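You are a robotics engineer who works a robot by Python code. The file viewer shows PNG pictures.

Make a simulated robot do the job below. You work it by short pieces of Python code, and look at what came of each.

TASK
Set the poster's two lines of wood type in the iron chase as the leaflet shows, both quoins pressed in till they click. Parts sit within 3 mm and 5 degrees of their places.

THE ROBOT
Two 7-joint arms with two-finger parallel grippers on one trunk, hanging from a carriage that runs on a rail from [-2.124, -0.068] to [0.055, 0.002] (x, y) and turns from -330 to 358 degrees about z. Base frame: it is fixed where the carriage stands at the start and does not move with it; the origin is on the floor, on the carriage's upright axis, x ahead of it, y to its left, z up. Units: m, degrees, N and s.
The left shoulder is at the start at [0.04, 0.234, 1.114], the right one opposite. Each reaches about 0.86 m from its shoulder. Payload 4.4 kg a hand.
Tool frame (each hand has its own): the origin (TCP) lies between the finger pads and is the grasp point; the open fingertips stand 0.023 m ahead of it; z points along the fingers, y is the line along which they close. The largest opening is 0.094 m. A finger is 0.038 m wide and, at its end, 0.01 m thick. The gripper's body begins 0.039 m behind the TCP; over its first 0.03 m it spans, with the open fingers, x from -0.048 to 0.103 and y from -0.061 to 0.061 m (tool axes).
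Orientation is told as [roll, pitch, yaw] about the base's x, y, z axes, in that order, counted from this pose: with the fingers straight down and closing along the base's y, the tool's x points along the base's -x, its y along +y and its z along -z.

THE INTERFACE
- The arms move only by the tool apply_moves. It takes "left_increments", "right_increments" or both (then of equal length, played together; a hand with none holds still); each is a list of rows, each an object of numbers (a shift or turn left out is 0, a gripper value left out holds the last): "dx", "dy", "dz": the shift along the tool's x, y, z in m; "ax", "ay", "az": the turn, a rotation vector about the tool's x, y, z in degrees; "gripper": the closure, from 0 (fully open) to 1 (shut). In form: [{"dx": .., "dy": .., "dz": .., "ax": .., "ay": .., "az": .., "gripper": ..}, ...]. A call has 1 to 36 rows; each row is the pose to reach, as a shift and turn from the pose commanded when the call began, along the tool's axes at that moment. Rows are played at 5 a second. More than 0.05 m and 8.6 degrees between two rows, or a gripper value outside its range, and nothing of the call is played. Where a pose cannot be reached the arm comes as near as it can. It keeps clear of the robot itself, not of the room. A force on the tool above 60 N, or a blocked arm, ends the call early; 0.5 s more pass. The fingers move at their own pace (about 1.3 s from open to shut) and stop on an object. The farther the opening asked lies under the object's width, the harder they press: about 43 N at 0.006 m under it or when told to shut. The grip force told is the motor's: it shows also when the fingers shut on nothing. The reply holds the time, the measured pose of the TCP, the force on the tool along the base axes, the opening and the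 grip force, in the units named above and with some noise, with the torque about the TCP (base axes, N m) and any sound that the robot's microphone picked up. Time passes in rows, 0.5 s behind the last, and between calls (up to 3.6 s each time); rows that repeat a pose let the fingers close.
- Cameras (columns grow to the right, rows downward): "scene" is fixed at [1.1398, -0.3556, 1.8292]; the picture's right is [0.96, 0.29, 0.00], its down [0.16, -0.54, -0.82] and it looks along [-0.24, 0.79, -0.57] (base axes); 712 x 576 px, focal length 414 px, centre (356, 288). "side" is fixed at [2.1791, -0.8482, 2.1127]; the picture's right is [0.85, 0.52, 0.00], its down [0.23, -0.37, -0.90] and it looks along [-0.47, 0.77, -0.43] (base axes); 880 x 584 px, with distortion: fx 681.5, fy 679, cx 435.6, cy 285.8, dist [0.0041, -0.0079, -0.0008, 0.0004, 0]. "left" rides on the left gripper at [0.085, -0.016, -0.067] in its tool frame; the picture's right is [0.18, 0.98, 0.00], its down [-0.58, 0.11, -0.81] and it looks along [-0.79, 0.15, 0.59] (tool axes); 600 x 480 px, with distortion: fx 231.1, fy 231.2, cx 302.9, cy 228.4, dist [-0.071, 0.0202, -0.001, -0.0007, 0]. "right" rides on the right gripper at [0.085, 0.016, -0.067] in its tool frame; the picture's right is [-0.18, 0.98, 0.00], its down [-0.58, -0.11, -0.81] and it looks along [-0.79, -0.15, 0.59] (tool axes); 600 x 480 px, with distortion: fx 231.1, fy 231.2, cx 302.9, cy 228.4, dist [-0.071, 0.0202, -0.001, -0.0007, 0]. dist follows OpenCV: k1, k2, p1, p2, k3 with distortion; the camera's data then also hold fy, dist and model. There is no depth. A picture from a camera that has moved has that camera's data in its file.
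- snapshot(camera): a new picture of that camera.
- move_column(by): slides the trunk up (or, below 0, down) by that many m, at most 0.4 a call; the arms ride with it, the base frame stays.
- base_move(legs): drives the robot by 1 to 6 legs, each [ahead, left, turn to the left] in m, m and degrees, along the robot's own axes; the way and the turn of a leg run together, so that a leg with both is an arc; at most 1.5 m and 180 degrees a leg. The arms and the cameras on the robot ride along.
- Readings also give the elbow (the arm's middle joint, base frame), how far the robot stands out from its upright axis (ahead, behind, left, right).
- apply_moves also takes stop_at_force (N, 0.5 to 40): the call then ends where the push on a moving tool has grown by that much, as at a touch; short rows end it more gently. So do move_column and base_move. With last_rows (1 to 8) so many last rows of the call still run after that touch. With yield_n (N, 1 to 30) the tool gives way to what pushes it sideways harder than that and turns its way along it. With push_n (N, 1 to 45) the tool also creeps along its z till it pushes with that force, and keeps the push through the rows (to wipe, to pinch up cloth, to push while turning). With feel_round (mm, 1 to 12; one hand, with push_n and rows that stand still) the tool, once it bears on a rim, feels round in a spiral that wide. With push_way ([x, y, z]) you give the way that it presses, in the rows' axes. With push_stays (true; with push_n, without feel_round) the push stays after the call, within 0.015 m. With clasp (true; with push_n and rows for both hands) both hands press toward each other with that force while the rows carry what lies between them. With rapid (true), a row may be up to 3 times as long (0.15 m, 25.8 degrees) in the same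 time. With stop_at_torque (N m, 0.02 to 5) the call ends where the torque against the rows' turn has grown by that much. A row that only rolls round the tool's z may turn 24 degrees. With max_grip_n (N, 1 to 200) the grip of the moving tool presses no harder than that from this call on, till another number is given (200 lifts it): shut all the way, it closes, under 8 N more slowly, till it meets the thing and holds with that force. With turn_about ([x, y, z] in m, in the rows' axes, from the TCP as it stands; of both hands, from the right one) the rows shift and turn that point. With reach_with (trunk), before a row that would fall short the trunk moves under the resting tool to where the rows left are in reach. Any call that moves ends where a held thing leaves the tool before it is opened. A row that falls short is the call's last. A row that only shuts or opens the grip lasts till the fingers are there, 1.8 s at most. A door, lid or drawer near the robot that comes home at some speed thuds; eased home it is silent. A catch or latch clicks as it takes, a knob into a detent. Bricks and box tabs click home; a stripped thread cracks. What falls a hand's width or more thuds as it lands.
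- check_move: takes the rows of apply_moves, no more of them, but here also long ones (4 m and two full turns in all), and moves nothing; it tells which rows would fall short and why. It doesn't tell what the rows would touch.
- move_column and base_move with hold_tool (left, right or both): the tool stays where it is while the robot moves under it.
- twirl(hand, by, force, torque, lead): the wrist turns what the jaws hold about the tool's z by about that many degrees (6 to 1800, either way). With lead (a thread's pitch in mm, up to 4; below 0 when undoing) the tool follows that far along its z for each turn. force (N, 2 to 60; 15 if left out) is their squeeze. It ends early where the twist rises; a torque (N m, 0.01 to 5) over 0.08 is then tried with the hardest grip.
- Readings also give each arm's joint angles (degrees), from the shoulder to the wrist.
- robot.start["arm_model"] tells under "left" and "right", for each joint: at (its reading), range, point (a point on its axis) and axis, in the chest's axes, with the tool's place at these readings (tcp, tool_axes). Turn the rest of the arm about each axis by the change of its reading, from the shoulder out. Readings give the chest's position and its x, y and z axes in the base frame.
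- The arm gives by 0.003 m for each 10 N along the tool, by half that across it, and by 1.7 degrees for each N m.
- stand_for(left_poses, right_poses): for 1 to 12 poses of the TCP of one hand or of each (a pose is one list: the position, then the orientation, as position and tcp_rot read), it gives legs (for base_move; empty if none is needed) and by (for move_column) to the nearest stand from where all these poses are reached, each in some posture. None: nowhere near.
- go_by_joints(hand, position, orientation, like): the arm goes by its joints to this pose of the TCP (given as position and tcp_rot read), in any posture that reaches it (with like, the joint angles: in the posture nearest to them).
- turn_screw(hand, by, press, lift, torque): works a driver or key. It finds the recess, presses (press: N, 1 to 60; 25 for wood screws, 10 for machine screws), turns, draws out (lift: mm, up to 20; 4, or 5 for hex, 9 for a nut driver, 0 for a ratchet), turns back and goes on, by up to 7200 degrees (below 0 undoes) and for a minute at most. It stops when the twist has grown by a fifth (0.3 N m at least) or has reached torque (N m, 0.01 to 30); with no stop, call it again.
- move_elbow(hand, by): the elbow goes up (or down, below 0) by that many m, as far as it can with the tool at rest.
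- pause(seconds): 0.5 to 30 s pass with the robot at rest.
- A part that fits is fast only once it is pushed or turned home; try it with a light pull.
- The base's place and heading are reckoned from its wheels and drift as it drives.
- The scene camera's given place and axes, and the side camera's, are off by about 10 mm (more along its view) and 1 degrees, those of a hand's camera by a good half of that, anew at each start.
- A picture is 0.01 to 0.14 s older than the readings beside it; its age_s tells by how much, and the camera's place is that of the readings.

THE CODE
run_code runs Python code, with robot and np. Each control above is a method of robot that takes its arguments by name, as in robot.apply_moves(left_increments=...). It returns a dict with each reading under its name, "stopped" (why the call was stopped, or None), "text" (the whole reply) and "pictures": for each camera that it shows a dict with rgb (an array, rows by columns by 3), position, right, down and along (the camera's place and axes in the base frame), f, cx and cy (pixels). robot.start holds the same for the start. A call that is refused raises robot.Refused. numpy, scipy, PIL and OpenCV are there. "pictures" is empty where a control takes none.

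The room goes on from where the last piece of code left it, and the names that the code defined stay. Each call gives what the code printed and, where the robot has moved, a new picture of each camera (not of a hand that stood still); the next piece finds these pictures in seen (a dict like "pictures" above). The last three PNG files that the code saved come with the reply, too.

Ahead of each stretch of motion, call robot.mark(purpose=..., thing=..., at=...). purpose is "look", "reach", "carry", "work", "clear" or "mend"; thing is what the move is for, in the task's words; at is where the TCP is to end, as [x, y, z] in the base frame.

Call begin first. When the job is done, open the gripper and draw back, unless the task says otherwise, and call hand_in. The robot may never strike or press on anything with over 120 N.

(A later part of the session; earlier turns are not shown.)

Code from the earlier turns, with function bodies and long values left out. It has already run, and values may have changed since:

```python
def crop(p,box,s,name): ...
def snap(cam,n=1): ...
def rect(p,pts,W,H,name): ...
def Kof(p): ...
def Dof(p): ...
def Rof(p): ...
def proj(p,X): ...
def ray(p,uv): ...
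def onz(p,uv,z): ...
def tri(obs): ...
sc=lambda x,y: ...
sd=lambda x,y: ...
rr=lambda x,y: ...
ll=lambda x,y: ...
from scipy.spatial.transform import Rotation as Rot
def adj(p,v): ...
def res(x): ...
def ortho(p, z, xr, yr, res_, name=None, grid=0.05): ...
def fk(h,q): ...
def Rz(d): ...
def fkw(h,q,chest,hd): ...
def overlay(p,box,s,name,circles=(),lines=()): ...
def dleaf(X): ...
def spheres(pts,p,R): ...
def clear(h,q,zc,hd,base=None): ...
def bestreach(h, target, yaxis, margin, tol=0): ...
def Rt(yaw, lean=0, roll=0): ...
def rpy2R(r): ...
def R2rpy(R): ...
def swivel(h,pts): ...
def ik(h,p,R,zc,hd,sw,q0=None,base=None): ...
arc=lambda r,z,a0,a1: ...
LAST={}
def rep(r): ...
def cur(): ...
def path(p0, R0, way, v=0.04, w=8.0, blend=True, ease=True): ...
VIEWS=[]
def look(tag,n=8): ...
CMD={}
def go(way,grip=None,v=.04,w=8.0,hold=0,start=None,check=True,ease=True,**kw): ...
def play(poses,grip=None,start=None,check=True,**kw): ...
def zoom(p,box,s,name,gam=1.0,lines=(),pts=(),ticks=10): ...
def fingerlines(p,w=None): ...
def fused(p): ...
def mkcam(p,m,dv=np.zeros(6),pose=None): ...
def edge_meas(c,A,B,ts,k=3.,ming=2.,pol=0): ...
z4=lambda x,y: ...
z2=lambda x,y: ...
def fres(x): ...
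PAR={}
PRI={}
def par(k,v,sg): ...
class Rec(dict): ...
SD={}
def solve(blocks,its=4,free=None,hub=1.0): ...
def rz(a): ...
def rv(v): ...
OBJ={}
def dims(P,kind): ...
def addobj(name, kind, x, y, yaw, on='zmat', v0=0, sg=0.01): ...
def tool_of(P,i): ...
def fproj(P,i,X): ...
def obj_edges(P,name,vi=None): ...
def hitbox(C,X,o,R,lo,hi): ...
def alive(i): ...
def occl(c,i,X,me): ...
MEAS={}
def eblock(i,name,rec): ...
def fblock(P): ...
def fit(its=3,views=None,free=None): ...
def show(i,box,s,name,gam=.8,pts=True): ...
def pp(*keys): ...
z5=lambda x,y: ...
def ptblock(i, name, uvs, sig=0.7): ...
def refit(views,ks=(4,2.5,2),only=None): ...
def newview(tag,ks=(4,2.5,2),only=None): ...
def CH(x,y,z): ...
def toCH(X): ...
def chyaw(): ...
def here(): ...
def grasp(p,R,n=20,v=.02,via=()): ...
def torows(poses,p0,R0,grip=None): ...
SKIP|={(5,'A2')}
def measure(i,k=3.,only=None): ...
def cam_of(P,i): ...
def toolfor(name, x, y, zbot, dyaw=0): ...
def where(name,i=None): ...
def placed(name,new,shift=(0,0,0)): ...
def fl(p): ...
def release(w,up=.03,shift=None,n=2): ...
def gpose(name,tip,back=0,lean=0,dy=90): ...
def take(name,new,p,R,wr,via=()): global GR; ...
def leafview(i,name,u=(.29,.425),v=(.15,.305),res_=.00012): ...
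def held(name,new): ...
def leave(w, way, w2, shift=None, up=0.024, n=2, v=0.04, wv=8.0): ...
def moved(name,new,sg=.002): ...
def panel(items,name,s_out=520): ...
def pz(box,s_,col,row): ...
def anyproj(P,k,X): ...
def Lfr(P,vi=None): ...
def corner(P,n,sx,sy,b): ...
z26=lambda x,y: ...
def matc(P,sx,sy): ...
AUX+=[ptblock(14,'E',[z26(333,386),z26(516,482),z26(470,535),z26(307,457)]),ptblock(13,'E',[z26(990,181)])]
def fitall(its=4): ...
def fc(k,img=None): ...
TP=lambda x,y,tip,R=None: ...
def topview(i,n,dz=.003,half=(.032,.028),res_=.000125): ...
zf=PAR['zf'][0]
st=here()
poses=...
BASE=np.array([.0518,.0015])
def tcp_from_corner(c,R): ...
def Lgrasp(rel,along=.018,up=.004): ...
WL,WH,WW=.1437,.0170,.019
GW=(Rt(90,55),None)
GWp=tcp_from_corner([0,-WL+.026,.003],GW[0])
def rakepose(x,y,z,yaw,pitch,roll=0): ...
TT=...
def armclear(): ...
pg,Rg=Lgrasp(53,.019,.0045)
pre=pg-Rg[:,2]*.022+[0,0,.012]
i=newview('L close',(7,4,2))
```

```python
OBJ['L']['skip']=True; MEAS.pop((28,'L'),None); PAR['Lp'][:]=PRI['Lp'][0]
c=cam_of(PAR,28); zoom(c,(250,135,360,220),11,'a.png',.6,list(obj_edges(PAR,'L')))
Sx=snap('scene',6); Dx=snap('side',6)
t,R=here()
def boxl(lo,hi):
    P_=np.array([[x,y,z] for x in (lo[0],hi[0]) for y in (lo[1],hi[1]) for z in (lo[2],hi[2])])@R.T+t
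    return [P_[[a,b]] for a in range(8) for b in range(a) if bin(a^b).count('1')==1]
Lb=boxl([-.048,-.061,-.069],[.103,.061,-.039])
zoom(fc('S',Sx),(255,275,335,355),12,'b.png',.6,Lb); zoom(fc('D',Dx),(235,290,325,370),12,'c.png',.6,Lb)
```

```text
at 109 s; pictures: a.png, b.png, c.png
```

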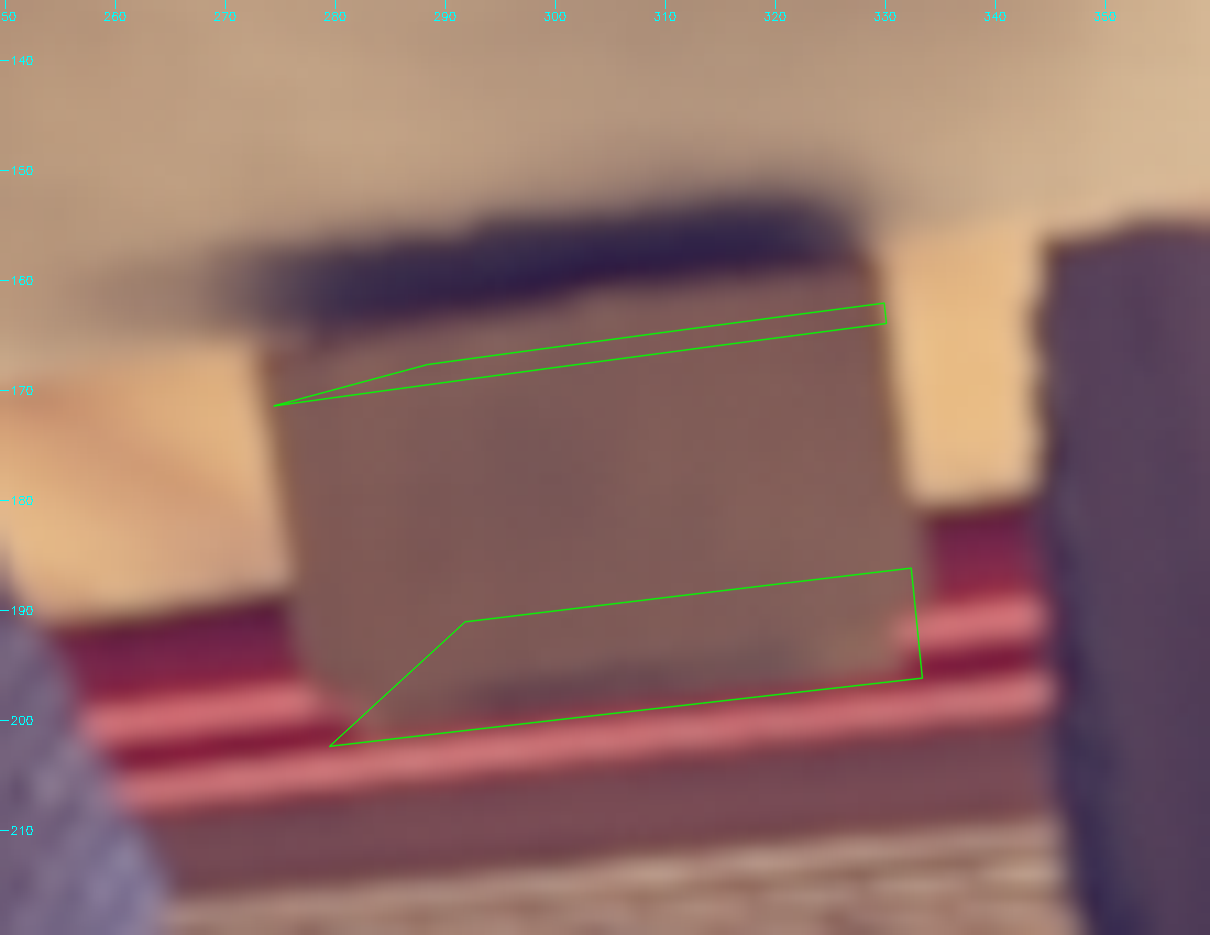

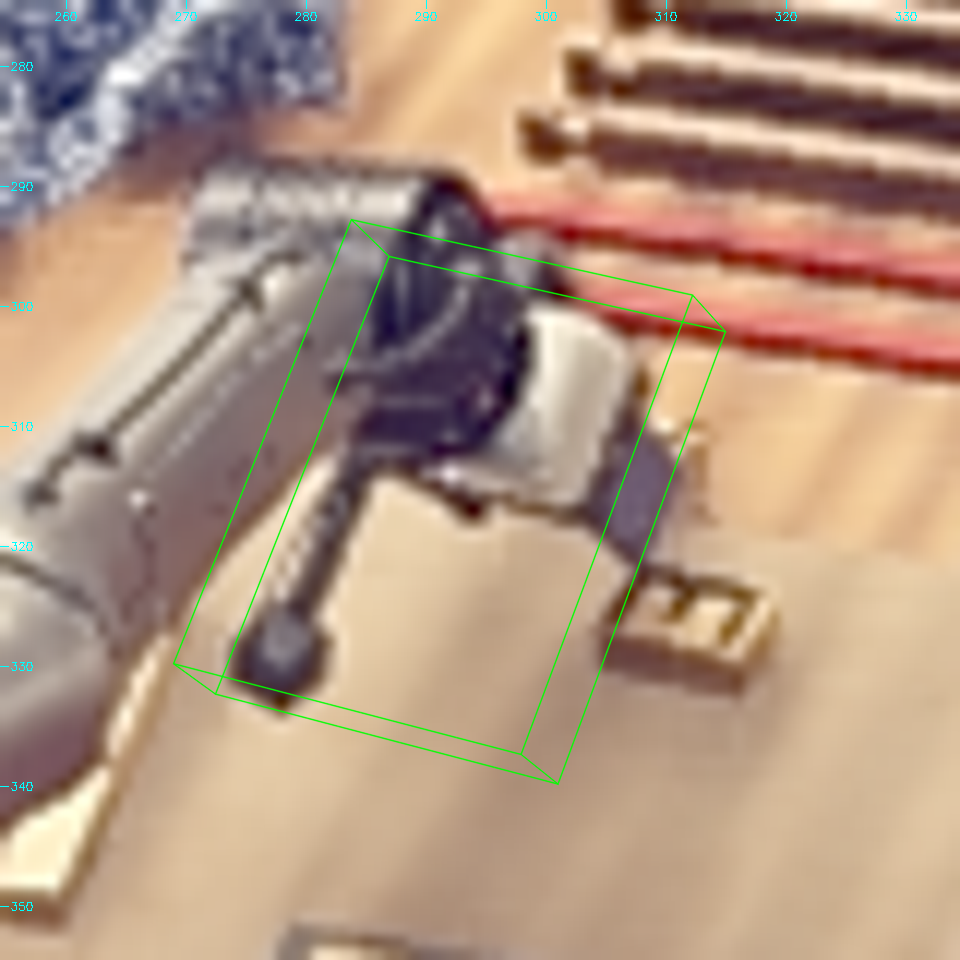

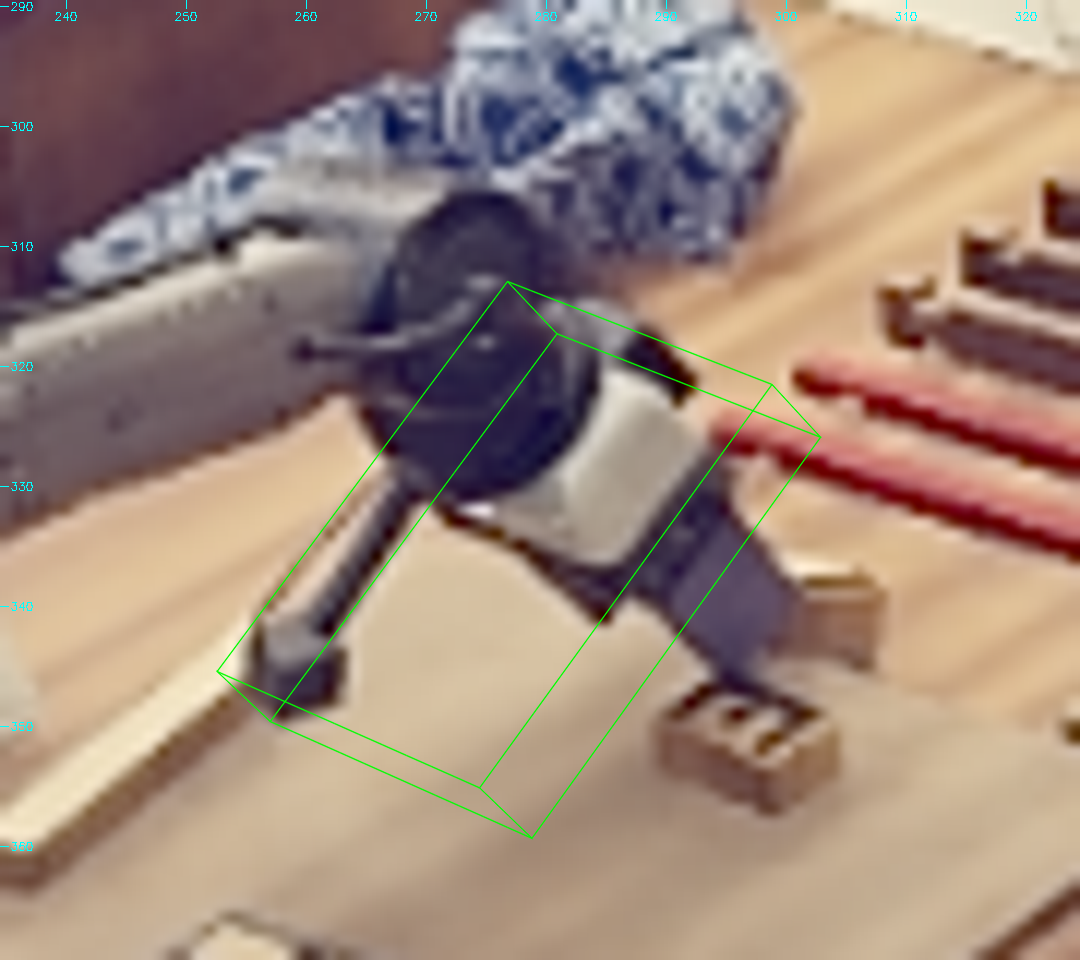

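```python
z11=lambda x,y:np.array([(x+.5)/11+249.5,(y+.5)/11+134.5])
for cc,uv in [((1,1,1),z11(256,350)),((1,-1,1),z11(878,258)),((1,-1,0),z11(932,612)),((1,1,0),z11(305,678))]:
    AUX.append(((lambda P,cc=cc,uv=uv:(anyproj(P,28,corner(P,'L',*cc))[0]-uv)/.5),1.))
PRI['Lp'][1][:]=[.02,.02,.02,.5,.5,.5]; PRI['oA3'][1][:]=[.01,.01,.2]
solve(AUX,5,free=['Lp'],hub=5); print(fitall(3)); print(PAR['Lp'][:3],np.degrees(PAR['Lp'][3:])); pp('oA3','ztab','v28','mat')
for cc in [(1,1,1),(1,-1,1),(-1,1,1),(-1,-1,1)]: print(cc,corner(PAR,'L',*cc))
zoom(cam_of(PAR,28),(250,135,360,220),11,'a.png',.6,list(obj_edges(PAR,'L')))
def tcp_from_corner(c,R): return np.array(c)-R@[.019*(1 if R[2,0]<0 else -1),0,.023]
def lows(p,R): return 'finger %.4f camera %.4f block %.4f'%(min((p+R@[x,0,.023])[2] for x in (.019,-.019)),(p+R@[.097,.018,-.075])[2]-.017,(p+R@[-.048,0,-.039])[2])
SH=np.r_[BASE,1.113]+Rz(105.7)@[.04,-.2344,0]
dist=lambda p,R:round(float(np.linalg.norm(np.array(p)-R[:,2]*.162-SH)),4)
for rel in (44,46,48,50):
    p,R=Lgrasp(rel,.014,.004); print(rel,p,R2rpy(R),dist(p,R),lows(p,R),p+R@[.019,0,.023])
```

```text
0.8536640975594505
[0.5694 0.8242 0.8062] [-19.178   -0.0884 -96.3734]
oA3 [712.28 833.67   2.94] +- [0.73 1.37 0.86]
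ztab [779.68] +- [0.88]
v28 [-0.58 -0.12 -0.62  1.23  1.58 -0.17] +- [0.51 0.62 0.34 1.92 1.72 1.95]
mat [595.28 498.68  29.89 316.11 618.65] +- [0.71 0.52 1.83 1.38 1.13]
(1, 1, 1) [0.5842 0.7923 0.7968]
(1, -1, 1) [0.5491 0.796  0.7955]
(-1, 1, 1) [0.5898 0.8396 0.7804]
(-1, -1, 1) [0.5547 0.8433 0.779 ]
44 [0.5679 0.8164 0.8241] [ -2.3997 -24.9218  85.0036] 0.7213 finger 0.7953 camera 0.8335 block 0.8797 [0.5682 0.8088 0.7953]
46 [0.5678 0.8154 0.8244] [ -2.4407 -26.92    85.0975] 0.7161 finger 0.7953 camera 0.8296 block 0.8809 [0.5682 0.8088 0.7953]
48 [0.5677 0.8144 0.8246] [ -2.4863 -28.9182  85.1948] 0.711 finger 0.7953 camera 0.8256 block 0.8819 [0.5682 0.8088 0.7953]
50 [0.5676 0.8134 0.8248] [ -2.5367 -30.9163  85.2959] 0.7061 finger 0.7953 camera 0.8215 block 0.8829 [0.5682 0.8088 0.7953]
at 109 s; pictures: a.png
```

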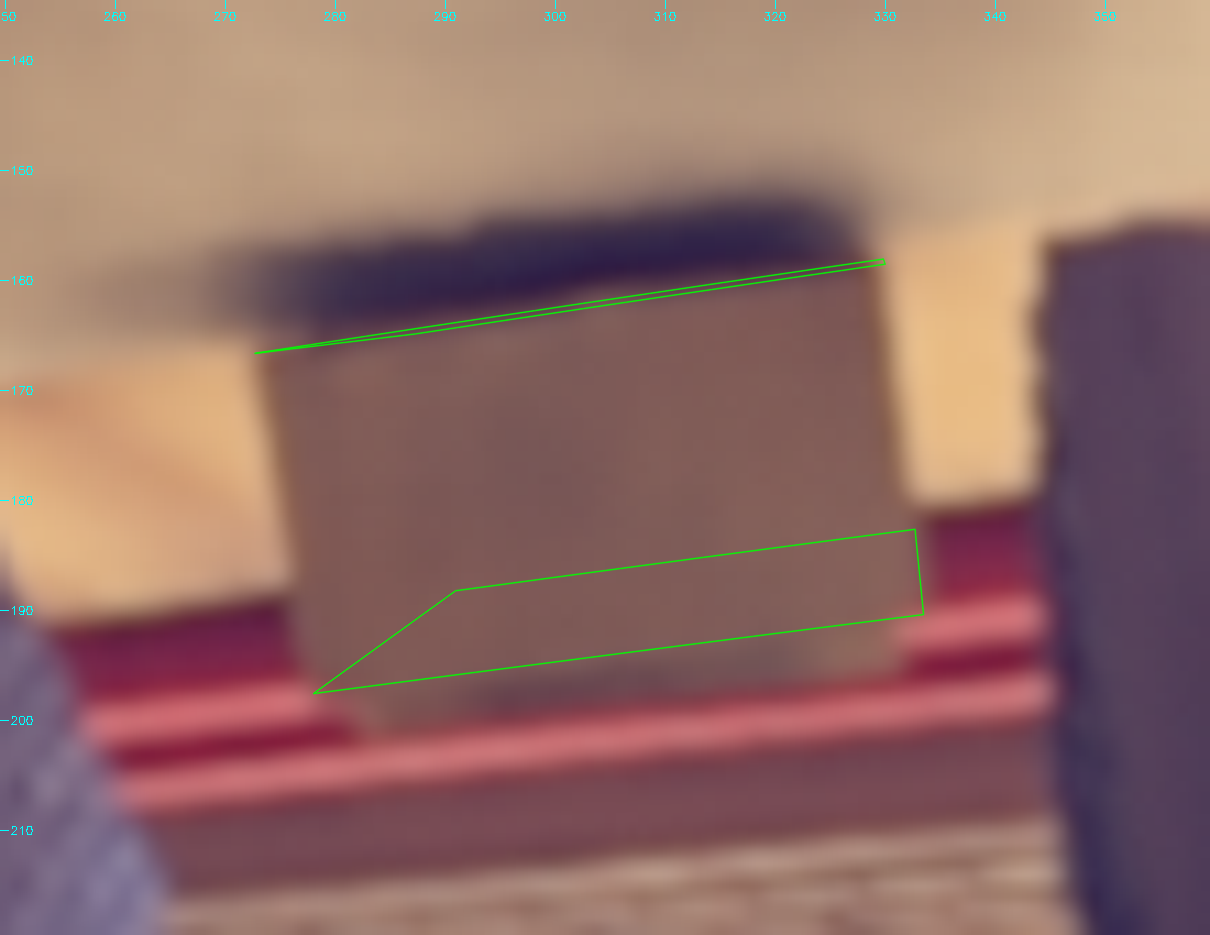

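```python
PRI['Lp']=(PAR['Lp'].copy(),SD['Lp'].copy()); PRI['oA3']=(PAR['oA3'].copy(),SD['oA3']*1.5)
pg,Rg=Lgrasp(54,.006,.0003); print(pg,dist(pg,Rg),lows(pg,Rg))
robot.mark(purpose='reach',thing='wood type L',at=fl(pg))
take('L','Lh',pg,Rg,(.030,.037),via=[(pg+[-.001,-.010,.007],Rg)]); armclear()
o0,Rr=OBJ['Lh']['rel'](); Ro=Rz(-95)@Rot.from_euler('y',-11,degrees=True).as_matrix(); Rs=Ro@Rr.T
far=np.array([.549,.735,PAR['zmat'][0]+.001]); otop=far-Ro@[-.025,0,-PAR['h'][0]]; ps_=otop-Rs@o0; print(ps_,R2rpy(Rs),lows(ps_,Rs),ps_+Rs@[.097,.018,-.075])
robot.mark(purpose='carry',thing='wood type L',at=fl(ps_))
go([(pg+[0,-.003,.018],Rg),(pg+[-.008,-.025,.026],Rg),(ps_+[0,.008,.016],Rs),(ps_+[0,0,.006],Rs)],v=.018,w=4)
i=newview('L staged',(5,3,2),only=['E','chase']); show(i,(0,0,600,300),2.6,'a.png')
```

```text
[0.5665 0.8026 0.8241] 0.6889 finger 0.7944 camera 0.8124 block 0.8835
t 110.6 stopped: None
   position: [0.5671, 0.8021, 0.8229] | tcp_rot: [-3.0, -34.9, 85.7] | contact_force: [0.6, -0.4, -0.5] | mean force: [-0.02, -0.19, -0.16] | wrist_torque: [-0.01, 0.04, 0.01] | gripper_width: 0.0346 | finger_force: 42.6 | joint angles: [63.3, 53.7, -61.4, 33.0, 74.6, -45.6, -1.6] | elbow: [0.48, 0.3982, 1.0167] | right joints allow a turn about the tool's z of: [170.0, -170.0] | robot x, y, heading: [0.0493, 0.0043, 105.7] | chest position: [0.0501, 0.0016, 1.1149]
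   rows 6 meas-cmd mm [ 0.6 -0.5 -1.2] deg [-0.03 -0.28 -0.01]
leaflet clearance 0.041 swivel 100 reach 0.689
[0.5451 0.6902 0.831 ] [ -0. -43.  85.] finger 0.8012 camera 0.8027 block 0.8923 [0.5165 0.5702 0.8197]
t 113.1 stopped: None
   position: [0.5464, 0.6915, 0.8376] | tcp_rot: [0.1, -43.0, 84.8] | contact_force: [0.0, 0.0, 0.2] | wrist_torque: [-0.02, 0.01, -0.01] | gripper_width: 0.0346 | finger_force: 42.9 | joint angles: [45.5, 80.0, -63.3, 82.0, 58.2, -33.9, 39.3] | elbow: [0.5963, 0.2785, 1.0564] | right joints allow a turn about the tool's z of: [140.0, -210.0] | robot x, y, heading: [0.0493, 0.0043, 105.7] | chest position: [0.0502, 0.0016, 1.1149]
   rows 10 meas-cmd mm [1.3 1.3 0.6] deg [ 0.01  0.07 -0.13]
rms 0.8591711579556293
view 29 tool [0.5462 0.6905 0.8367] [  0.0364 -43.0608  84.9348]
at 113 s; pictures: scene, right, side, a.png
```

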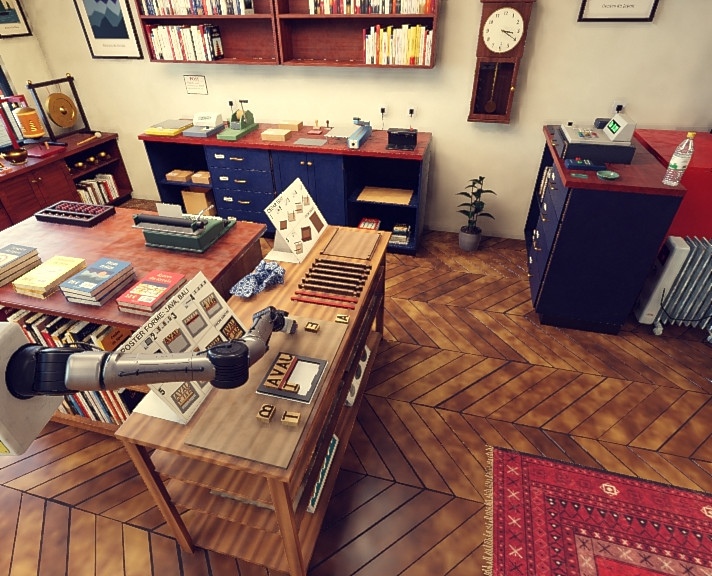

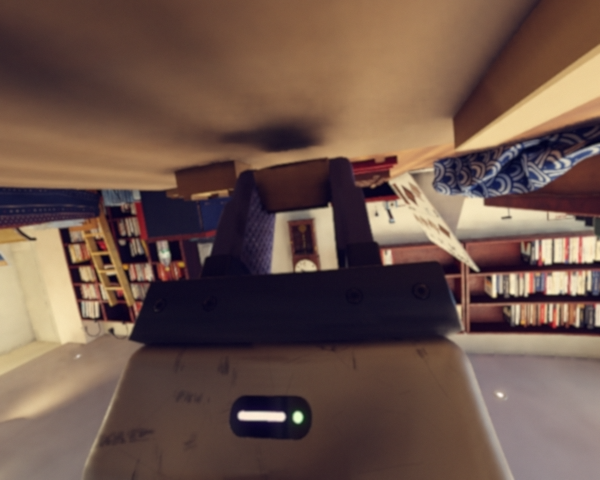

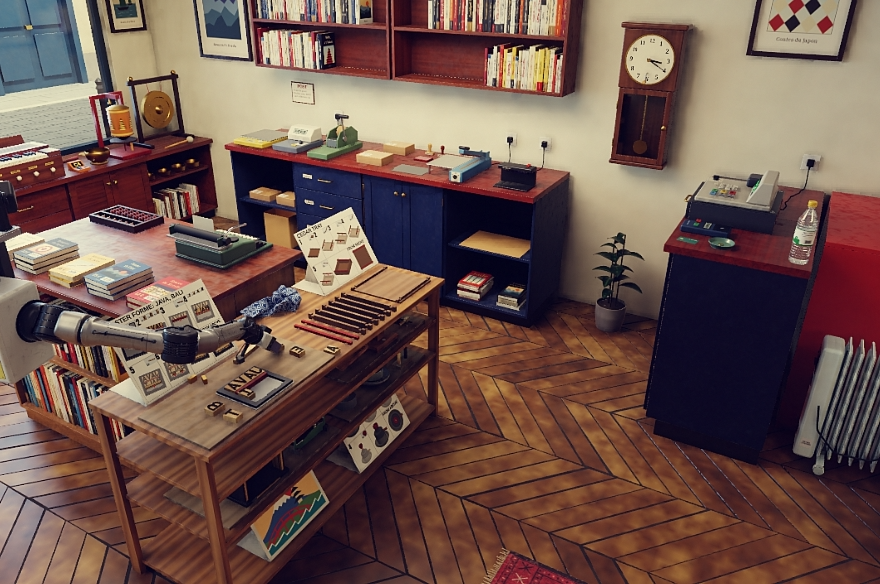

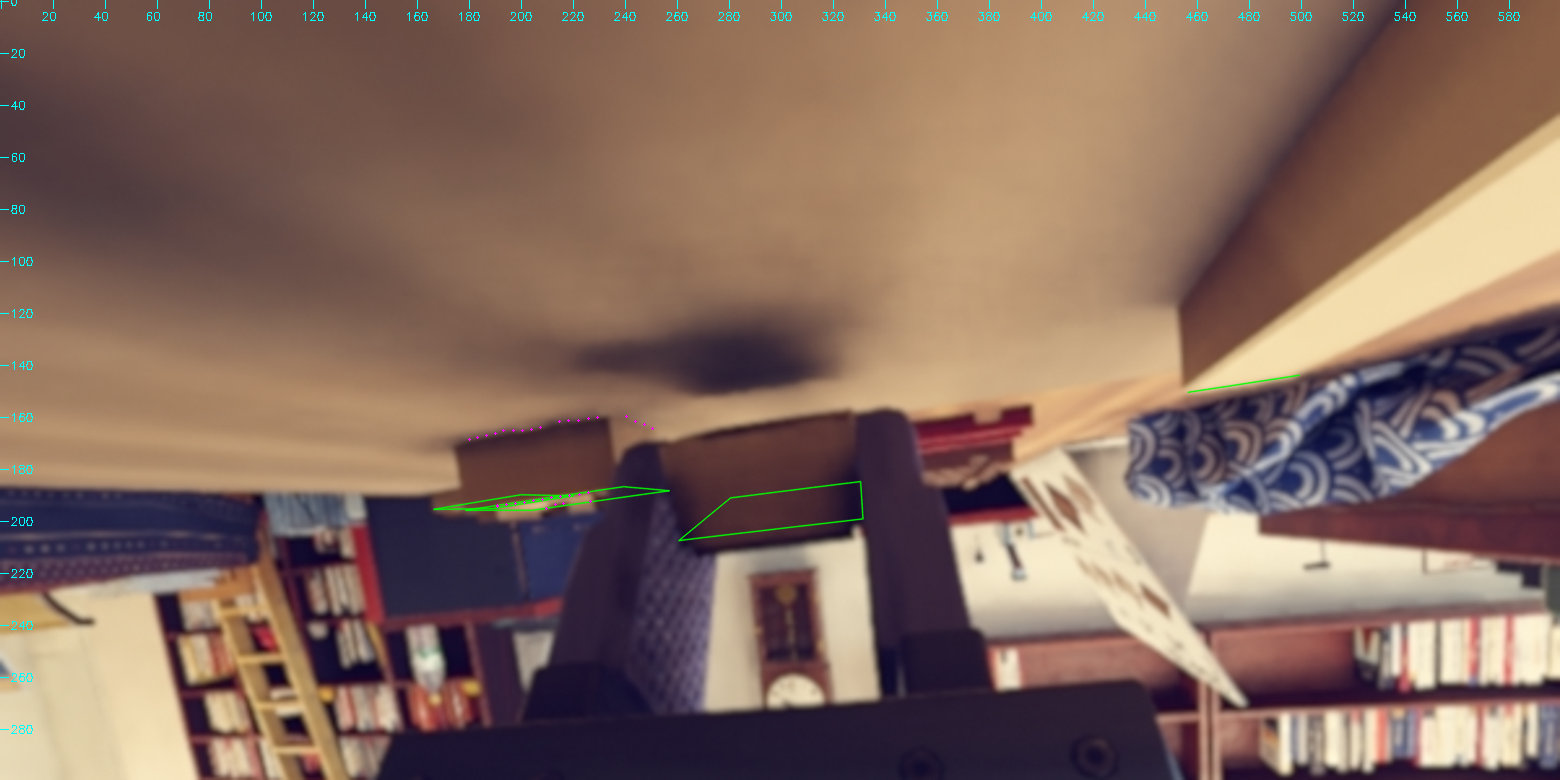

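```python
OBJ['E']['skip']=True; MEAS.pop((29,'E'),None); MEAS.pop((28,'E'),None); PAR['oE'][:]=PRI['oE'][0]; PAR['wE'][:]=PRI['wE'][0]
st=here(); p,R=st; p1=p+[0,0,-.006]
pv=np.array([.548,.7105,.843]); Rv=Rt(85)
poses=[(p+[0,0,-.004],R),(p1,R),(p1,R),(p1,R),(p1,R)]+path(p1,R,[(p1+[0,.001,.010],Rt(85,38)),(pv,Rv)],v=.015,w=7.5)
robot.mark(purpose='reach',thing='wood type L',at=[.548,.7105,.8195])
play(poses,[None]*2+[.048]*(len(poses)-2),st); armclear()
OBJ['Lh']['v1']=len(VIEWS)-1; addobj('L2','L',.548,.7105,-95,v0=len(VIEWS)); PRI['wL']=(np.array([.036]),np.array([.001])); PAR['wL'][:]=.036
i=newview('L upright',(6,3,2)); pp('oL2','wL','owood','dwood','v%d'%i); show(i,(0,0,600,300),2.6,'a.png')
```

```text
t 116.3 stopped: None
   position: [0.5474, 0.7098, 0.8439] | tcp_rot: [-0.1, 0.0, 84.8] | contact_force: [0.2, -1.0, -0.4] | wrist_torque: [0.01, 0.0, -0.03] | gripper_width: 0.0475 | finger_force: 0.0 | joint angles: [66.6, 58.0, -63.0, 41.9, 76.7, -85.5, 2.3] | elbow: [0.5022, 0.3897, 1.0371] | right joints allow a turn about the tool's z of: [170.0, -170.0] | robot x, y, heading: [0.0493, 0.0043, 105.7] | chest position: [0.0502, 0.0015, 1.1149]
   rows 13 meas-cmd mm [-0.6 -0.7  0.9] deg [-0.01 -0.1  -0.2 ]
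leaflet clearance 0.049 swivel 101 reach 0.676
rms 0.8494720744000425
view 30 tool [0.5487 0.7099 0.844 ] [-0.1234 -0.0119 84.9358]
oL2 [549.14 712.24 -94.44] +- [0.74 0.86 0.43]
wL [35.99] +- [1.]
owood [465.65 644.82  10.47] +- [0.42 0.53 0.12]
dwood [ 19.19 144.47  17.21] +- [0.1  0.85 0.11]
v30 [ 1.51  0.83  0.45  0.32 -0.14 -0.09] +- [0.55 0.85 0.46 1.93 1.96 1.94]
at 116 s; pictures: scene, right, side, a.png
```

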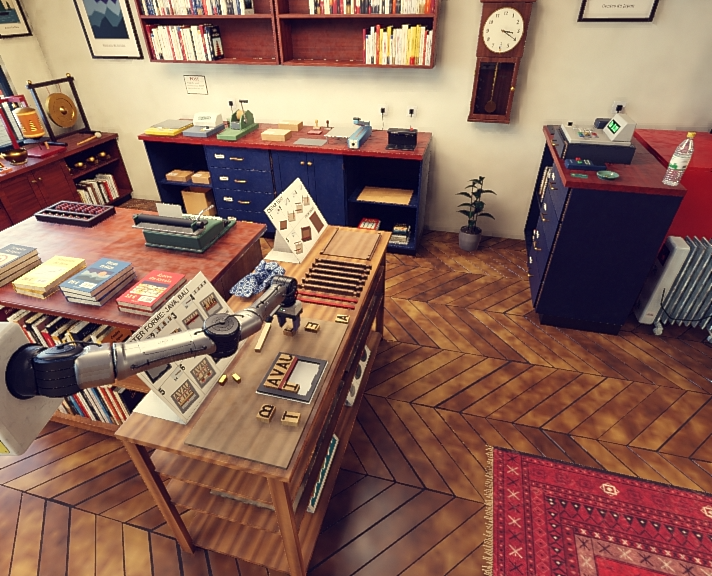

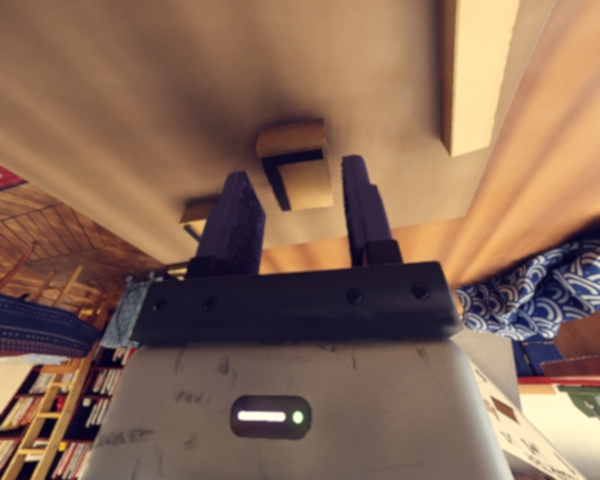

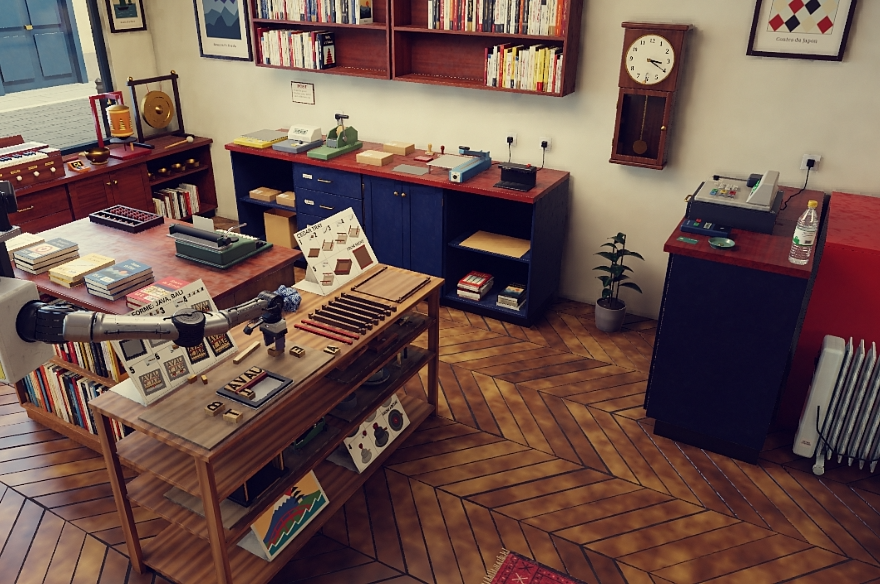

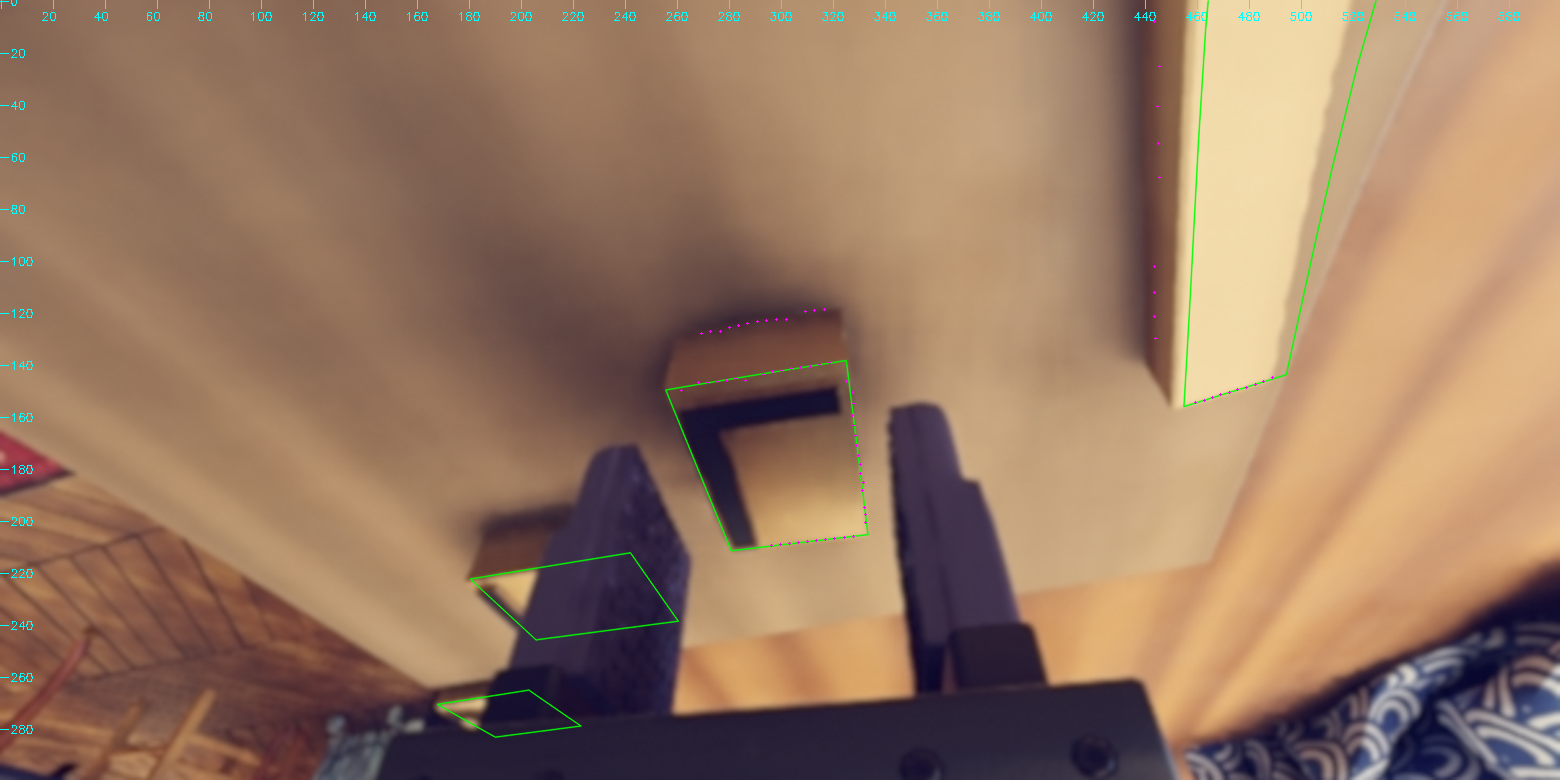

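```python
SKIP|={(30,'wood',j) for j in range(4,8)}; refit([30],(10,4,2)); pp('oL2','owood','dwood','v30')
pg,Rg=gpose('L2',.007,0,dy=180)
take('L2','L2h',pg,Rg,(.032,.037))
zf=PAR['zf'][0]; pt,Rr=toolfor('L2h',.021,-.008,zf+.024)
robot.mark(purpose='carry',thing='wood type L',at=fl(pt-[0,0,.024]))
go([(pg+[0.001,-.003,.028],Rt(87)),(pg+[.012,-.025,.037],Rt(96)),(pt+[-.002,.01,.008],Rt(178)),(pt,Rr)],v=.025,w=7.5); armclear()
i=newview('L over',(6,3,2)); where('L2h'); where('Ic'); where('redc'); pp('gL2h','chase','notch','v%d'%i); show(i,(0,0,600,300),2.6,'a.png')
```

```text
rms 0.8463350610055782
oL2 [547.53 711.87 -94.5 ] +- [1.29 0.89 0.44]
owood [465.86 644.89  10.42] +- [0.44 0.53 0.13]
dwood [ 19.19 144.48  17.22] +- [0.1  0.85 0.11]
v30 [-0.08  0.43  0.55  0.11  0.14 -0.09] +- [1.18 0.88 0.46 1.94 1.97 1.98]
t 118.1 stopped: None
   position: [0.5456, 0.7125, 0.8194] | tcp_rot: [-0.1, 0.0, 85.5] | contact_force: [-1.0, 0.3, 0.6] | mean force: [-0.02, -0.14, 0.05] | wrist_torque: [0.0, -0.02, 0.02] | gripper_width: 0.0348 | finger_force: 42.5 | joint angles: [65.1, 55.9, -62.7, 38.1, 76.5, -83.1, 0.1] | elbow: [0.4886, 0.392, 1.0279] | right joints allow a turn about the tool's z of: [170.0, -170.0] | robot x, y, heading: [0.0493, 0.0043, 105.7] | chest position: [0.0501, 0.0016, 1.1149]
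   rows 5 meas-cmd mm [-1.9  0.6 -1.9] deg [-0.01 -0.1  -0.  ]
t 121.8 stopped: None
   position: [0.6697, 0.4939, 0.8471] | tcp_rot: [-0.1, -0.2, -178.1] | contact_force: [-0.1, 0.3, -0.1] | wrist_torque: [0.04, -0.02, 0.02] | gripper_width: 0.0348 | finger_force: 43.3 | joint angles: [46.0, 98.2, -71.6, 81.7, 100.2, -65.9, -93.8] | elbow: [0.6294, 0.1975, 1.1356] | right joints allow a turn about the tool's z of: [260.0, -70.0] | robot x, y, heading: [0.0493, 0.0043, 105.7] | chest position: [0.0521, 0.002, 1.1136]
   rows 16 meas-cmd mm [-0.7 -0.1 -1.2] deg [0.09 0.2  0.04]
leaflet clearance 0.087 swivel 66 reach 0.571
rms 0.8667639385707021
view 31 tool [0.6696 0.4949 0.847 ] [  -0.1371   -0.0344 -178.0395]
L2h in chase mm [19.86 -7.  ] bottom over floor 23.87 rpy [0.13 0.15 0.09]
Ic in chase mm [ 15.6  -57.62] bottom over floor 0.0 rpy [  0.     0.   179.84]
redc in chase mm [-14.92  -0.19] bottom over floor 0.0 rpy [ 0.    0.   -0.14]
gL2h [-0.23 -0.   -0.97 -0.2  -2.08 -0.02] +- [0.43 0.3  0.46 2.96 5.78 2.97]
chase [649.25 501.28   1.88] +- [0.26 0.29 0.08]
notch [35.91 16.73  3.96] +- [3.99 4.   0.04]
v31 [-0.2   0.93 -0.17  1.2  -1.79  0.24] +- [0.38 0.32 0.24 1.09 1.42 0.8 ]
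at 122 s; pictures: scene, right, side, a.png
```

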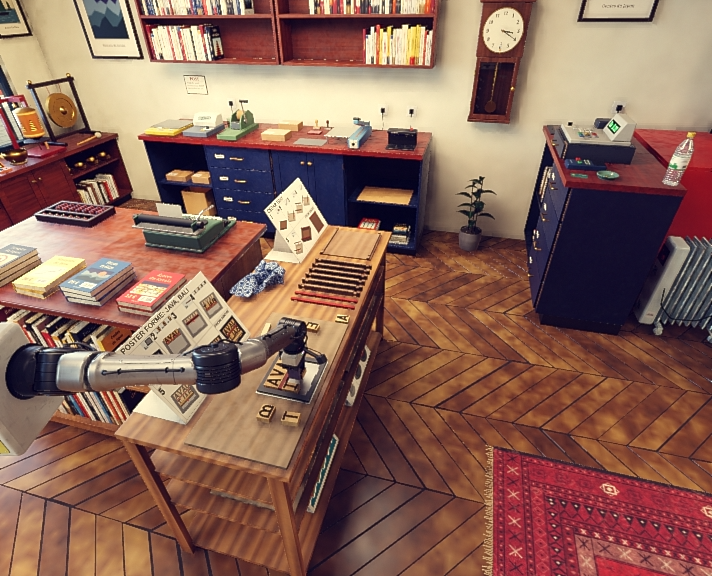

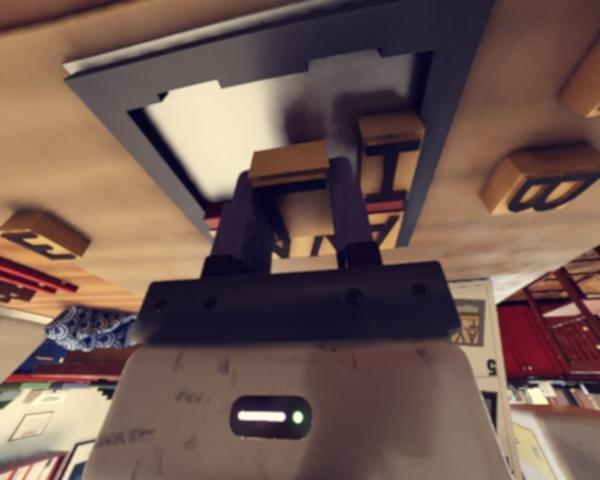

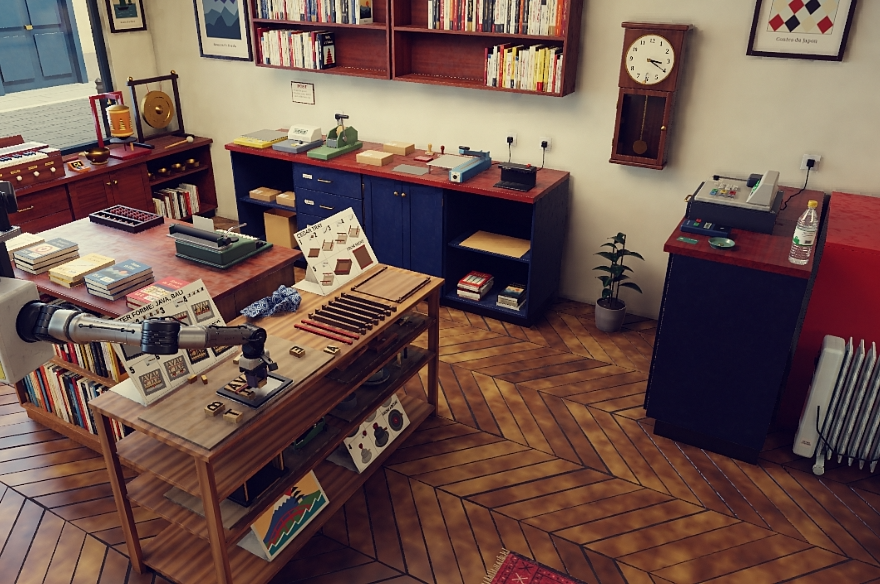

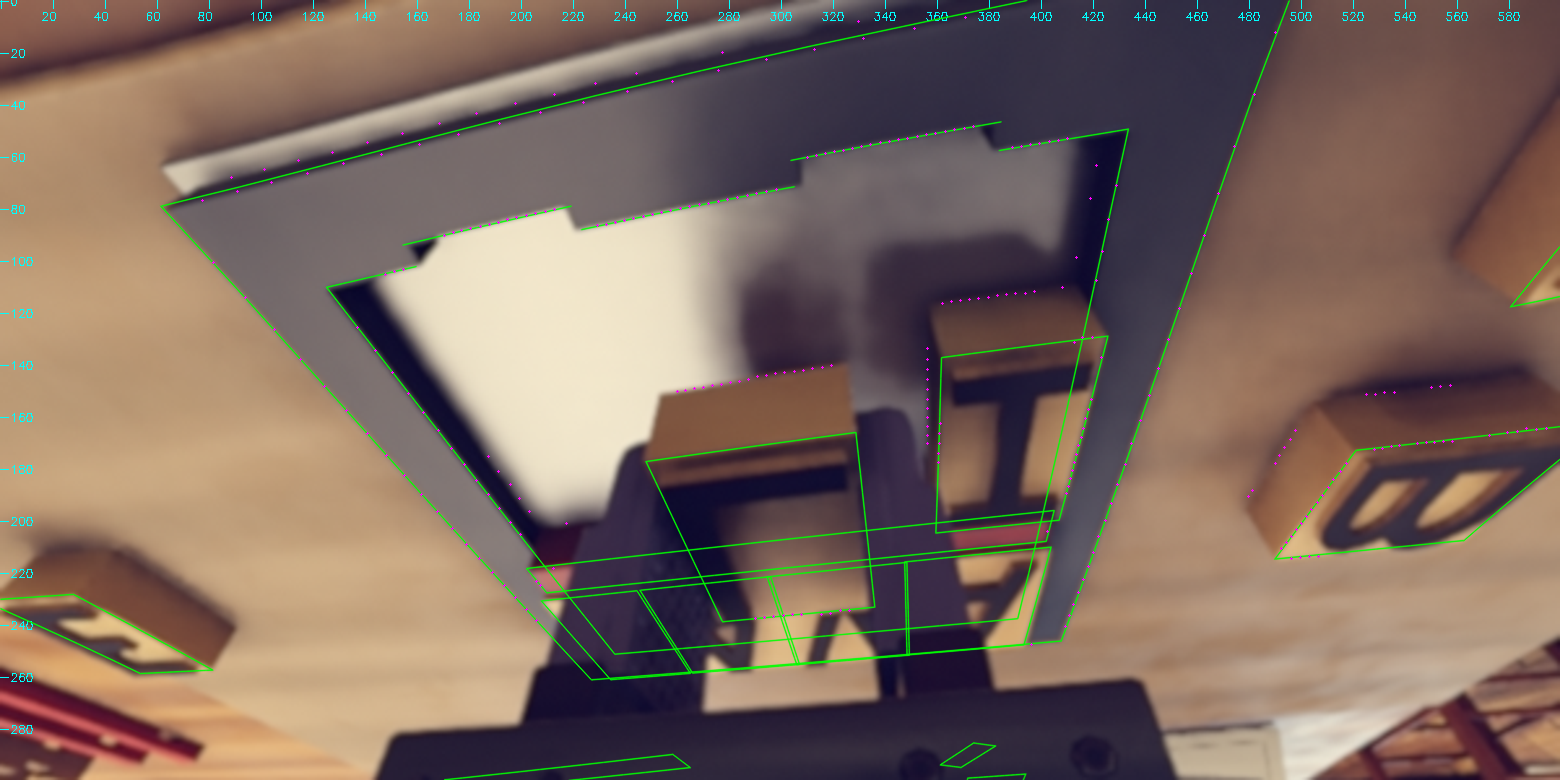

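```python
par('cwb',0,.002); _oe=obj_edges
def obj_edges(P,name,vi=None):
    E=_oe(P,name,vi)
    if name=='chase':
        d=rz(P['chase'][2])[:,0]*P['cwb'][0]
        for b in (0,20): E[b,1]+=d; E[b+1]+=d; E[b+2,0]+=d
    return E
refit([31],(3,2)); pp('cwb','cin','cw','notch','chase','zc','zf','M'); where('L2h'); where('Ic'); where('redc')
c=cam_of(PAR,31); print(toCH(onz(c,[z26(412,253),z26(572,218),z26(801,172),z26(986,138)],PAR['zc'][0]))*1e3)
zf=PAR['zf'][0]; st=here(); X2=-PAR['cin'][0]/2*1e3+50.1+12+25.05; print(X2)
poses=[toolfor('L2h',(X2+x)/1e3,y/1e3,zf+z/1e3) for x,y,z in [(3.2,-8,20),(3,-9,15),(2.5,-10,10),(1.8,-10.4,5.5),(.9,-10.6,2),(.1,-10.6,.1)]]
play(poses,None,st,stop_at_force=4)
i=newview('L down',(5,3,2)); where('L2h'); where('Ic'); show(i,(0,0,600,300),2.6,'a.png')
```

```text
rms 0.8668030943698869
cwb [0.03] +- [0.06]
cin [141.24 145.52] +- [0.23 0.23]
cw [17.88] +- [0.04]
notch [35.94 16.75  3.97] +- [3.99 4.   0.04]
chase [649.25 501.29   1.88] +- [0.26 0.29 0.08]
zc [802.98] +- [0.41]
zf [794.09] +- [0.42]
M [  4.35   2.8   -2.11   4.05  -4.11 -11.96] +- [0.24 0.18 0.35 0.47 0.51 1.4 ]
L2h in chase mm [19.87 -7.  ] bottom over floor 23.87 rpy [0.12 0.15 0.09]
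Ic in chase mm [ 15.61 -57.62] bottom over floor 0.0 rpy [  0.     0.   179.85]
redc in chase mm [-14.91  -0.19] bottom over floor 0.0 rpy [ 0.    0.   -0.14]
[[ 72.8936  51.8276 802.9817]
 [ 72.6744  19.891  802.9817]
 [ 72.5452 -20.6403 802.9817]
 [ 72.6476 -50.508  802.9817]]
16.528154231705283
t 123.5 stopped: None
   position: [0.6664, 0.4902, 0.8241] | tcp_rot: [-0.1, 0.3, -178.1] | contact_force: [-0.2, 0.0, -1.2] | wrist_torque: [-0.01, 0.02, 0.03] | gripper_width: 0.0348 | finger_force: 43.0 | joint angles: [44.4, 97.3, -73.6, 81.9, 99.9, -62.1, -93.0] | elbow: [0.6286, 0.1973, 1.1316] | right joints allow a turn about the tool's z of: [260.0, -80.0] | robot x, y, heading: [0.0493, 0.0043, 105.7] | chest position: [0.0522, 0.0019, 1.1136]
   rows 6 meas-cmd mm [-0.  -1.   0.9] deg [ 0.09 -0.18  0.03]
rms 0.8852492290649375
view 32 tool [0.6674 0.4908 0.8232] [  -0.1583    0.4404 -178.0511]
L2h in chase mm [ 17.82 -11.07] bottom over floor 0.33 rpy [ 0.15 -0.28  0.07]
Ic in chase mm [ 15.56 -57.52] bottom over floor 0.0 rpy [  0.     0.   179.81]
at 123 s; pictures: scene, right, side, a.png
```

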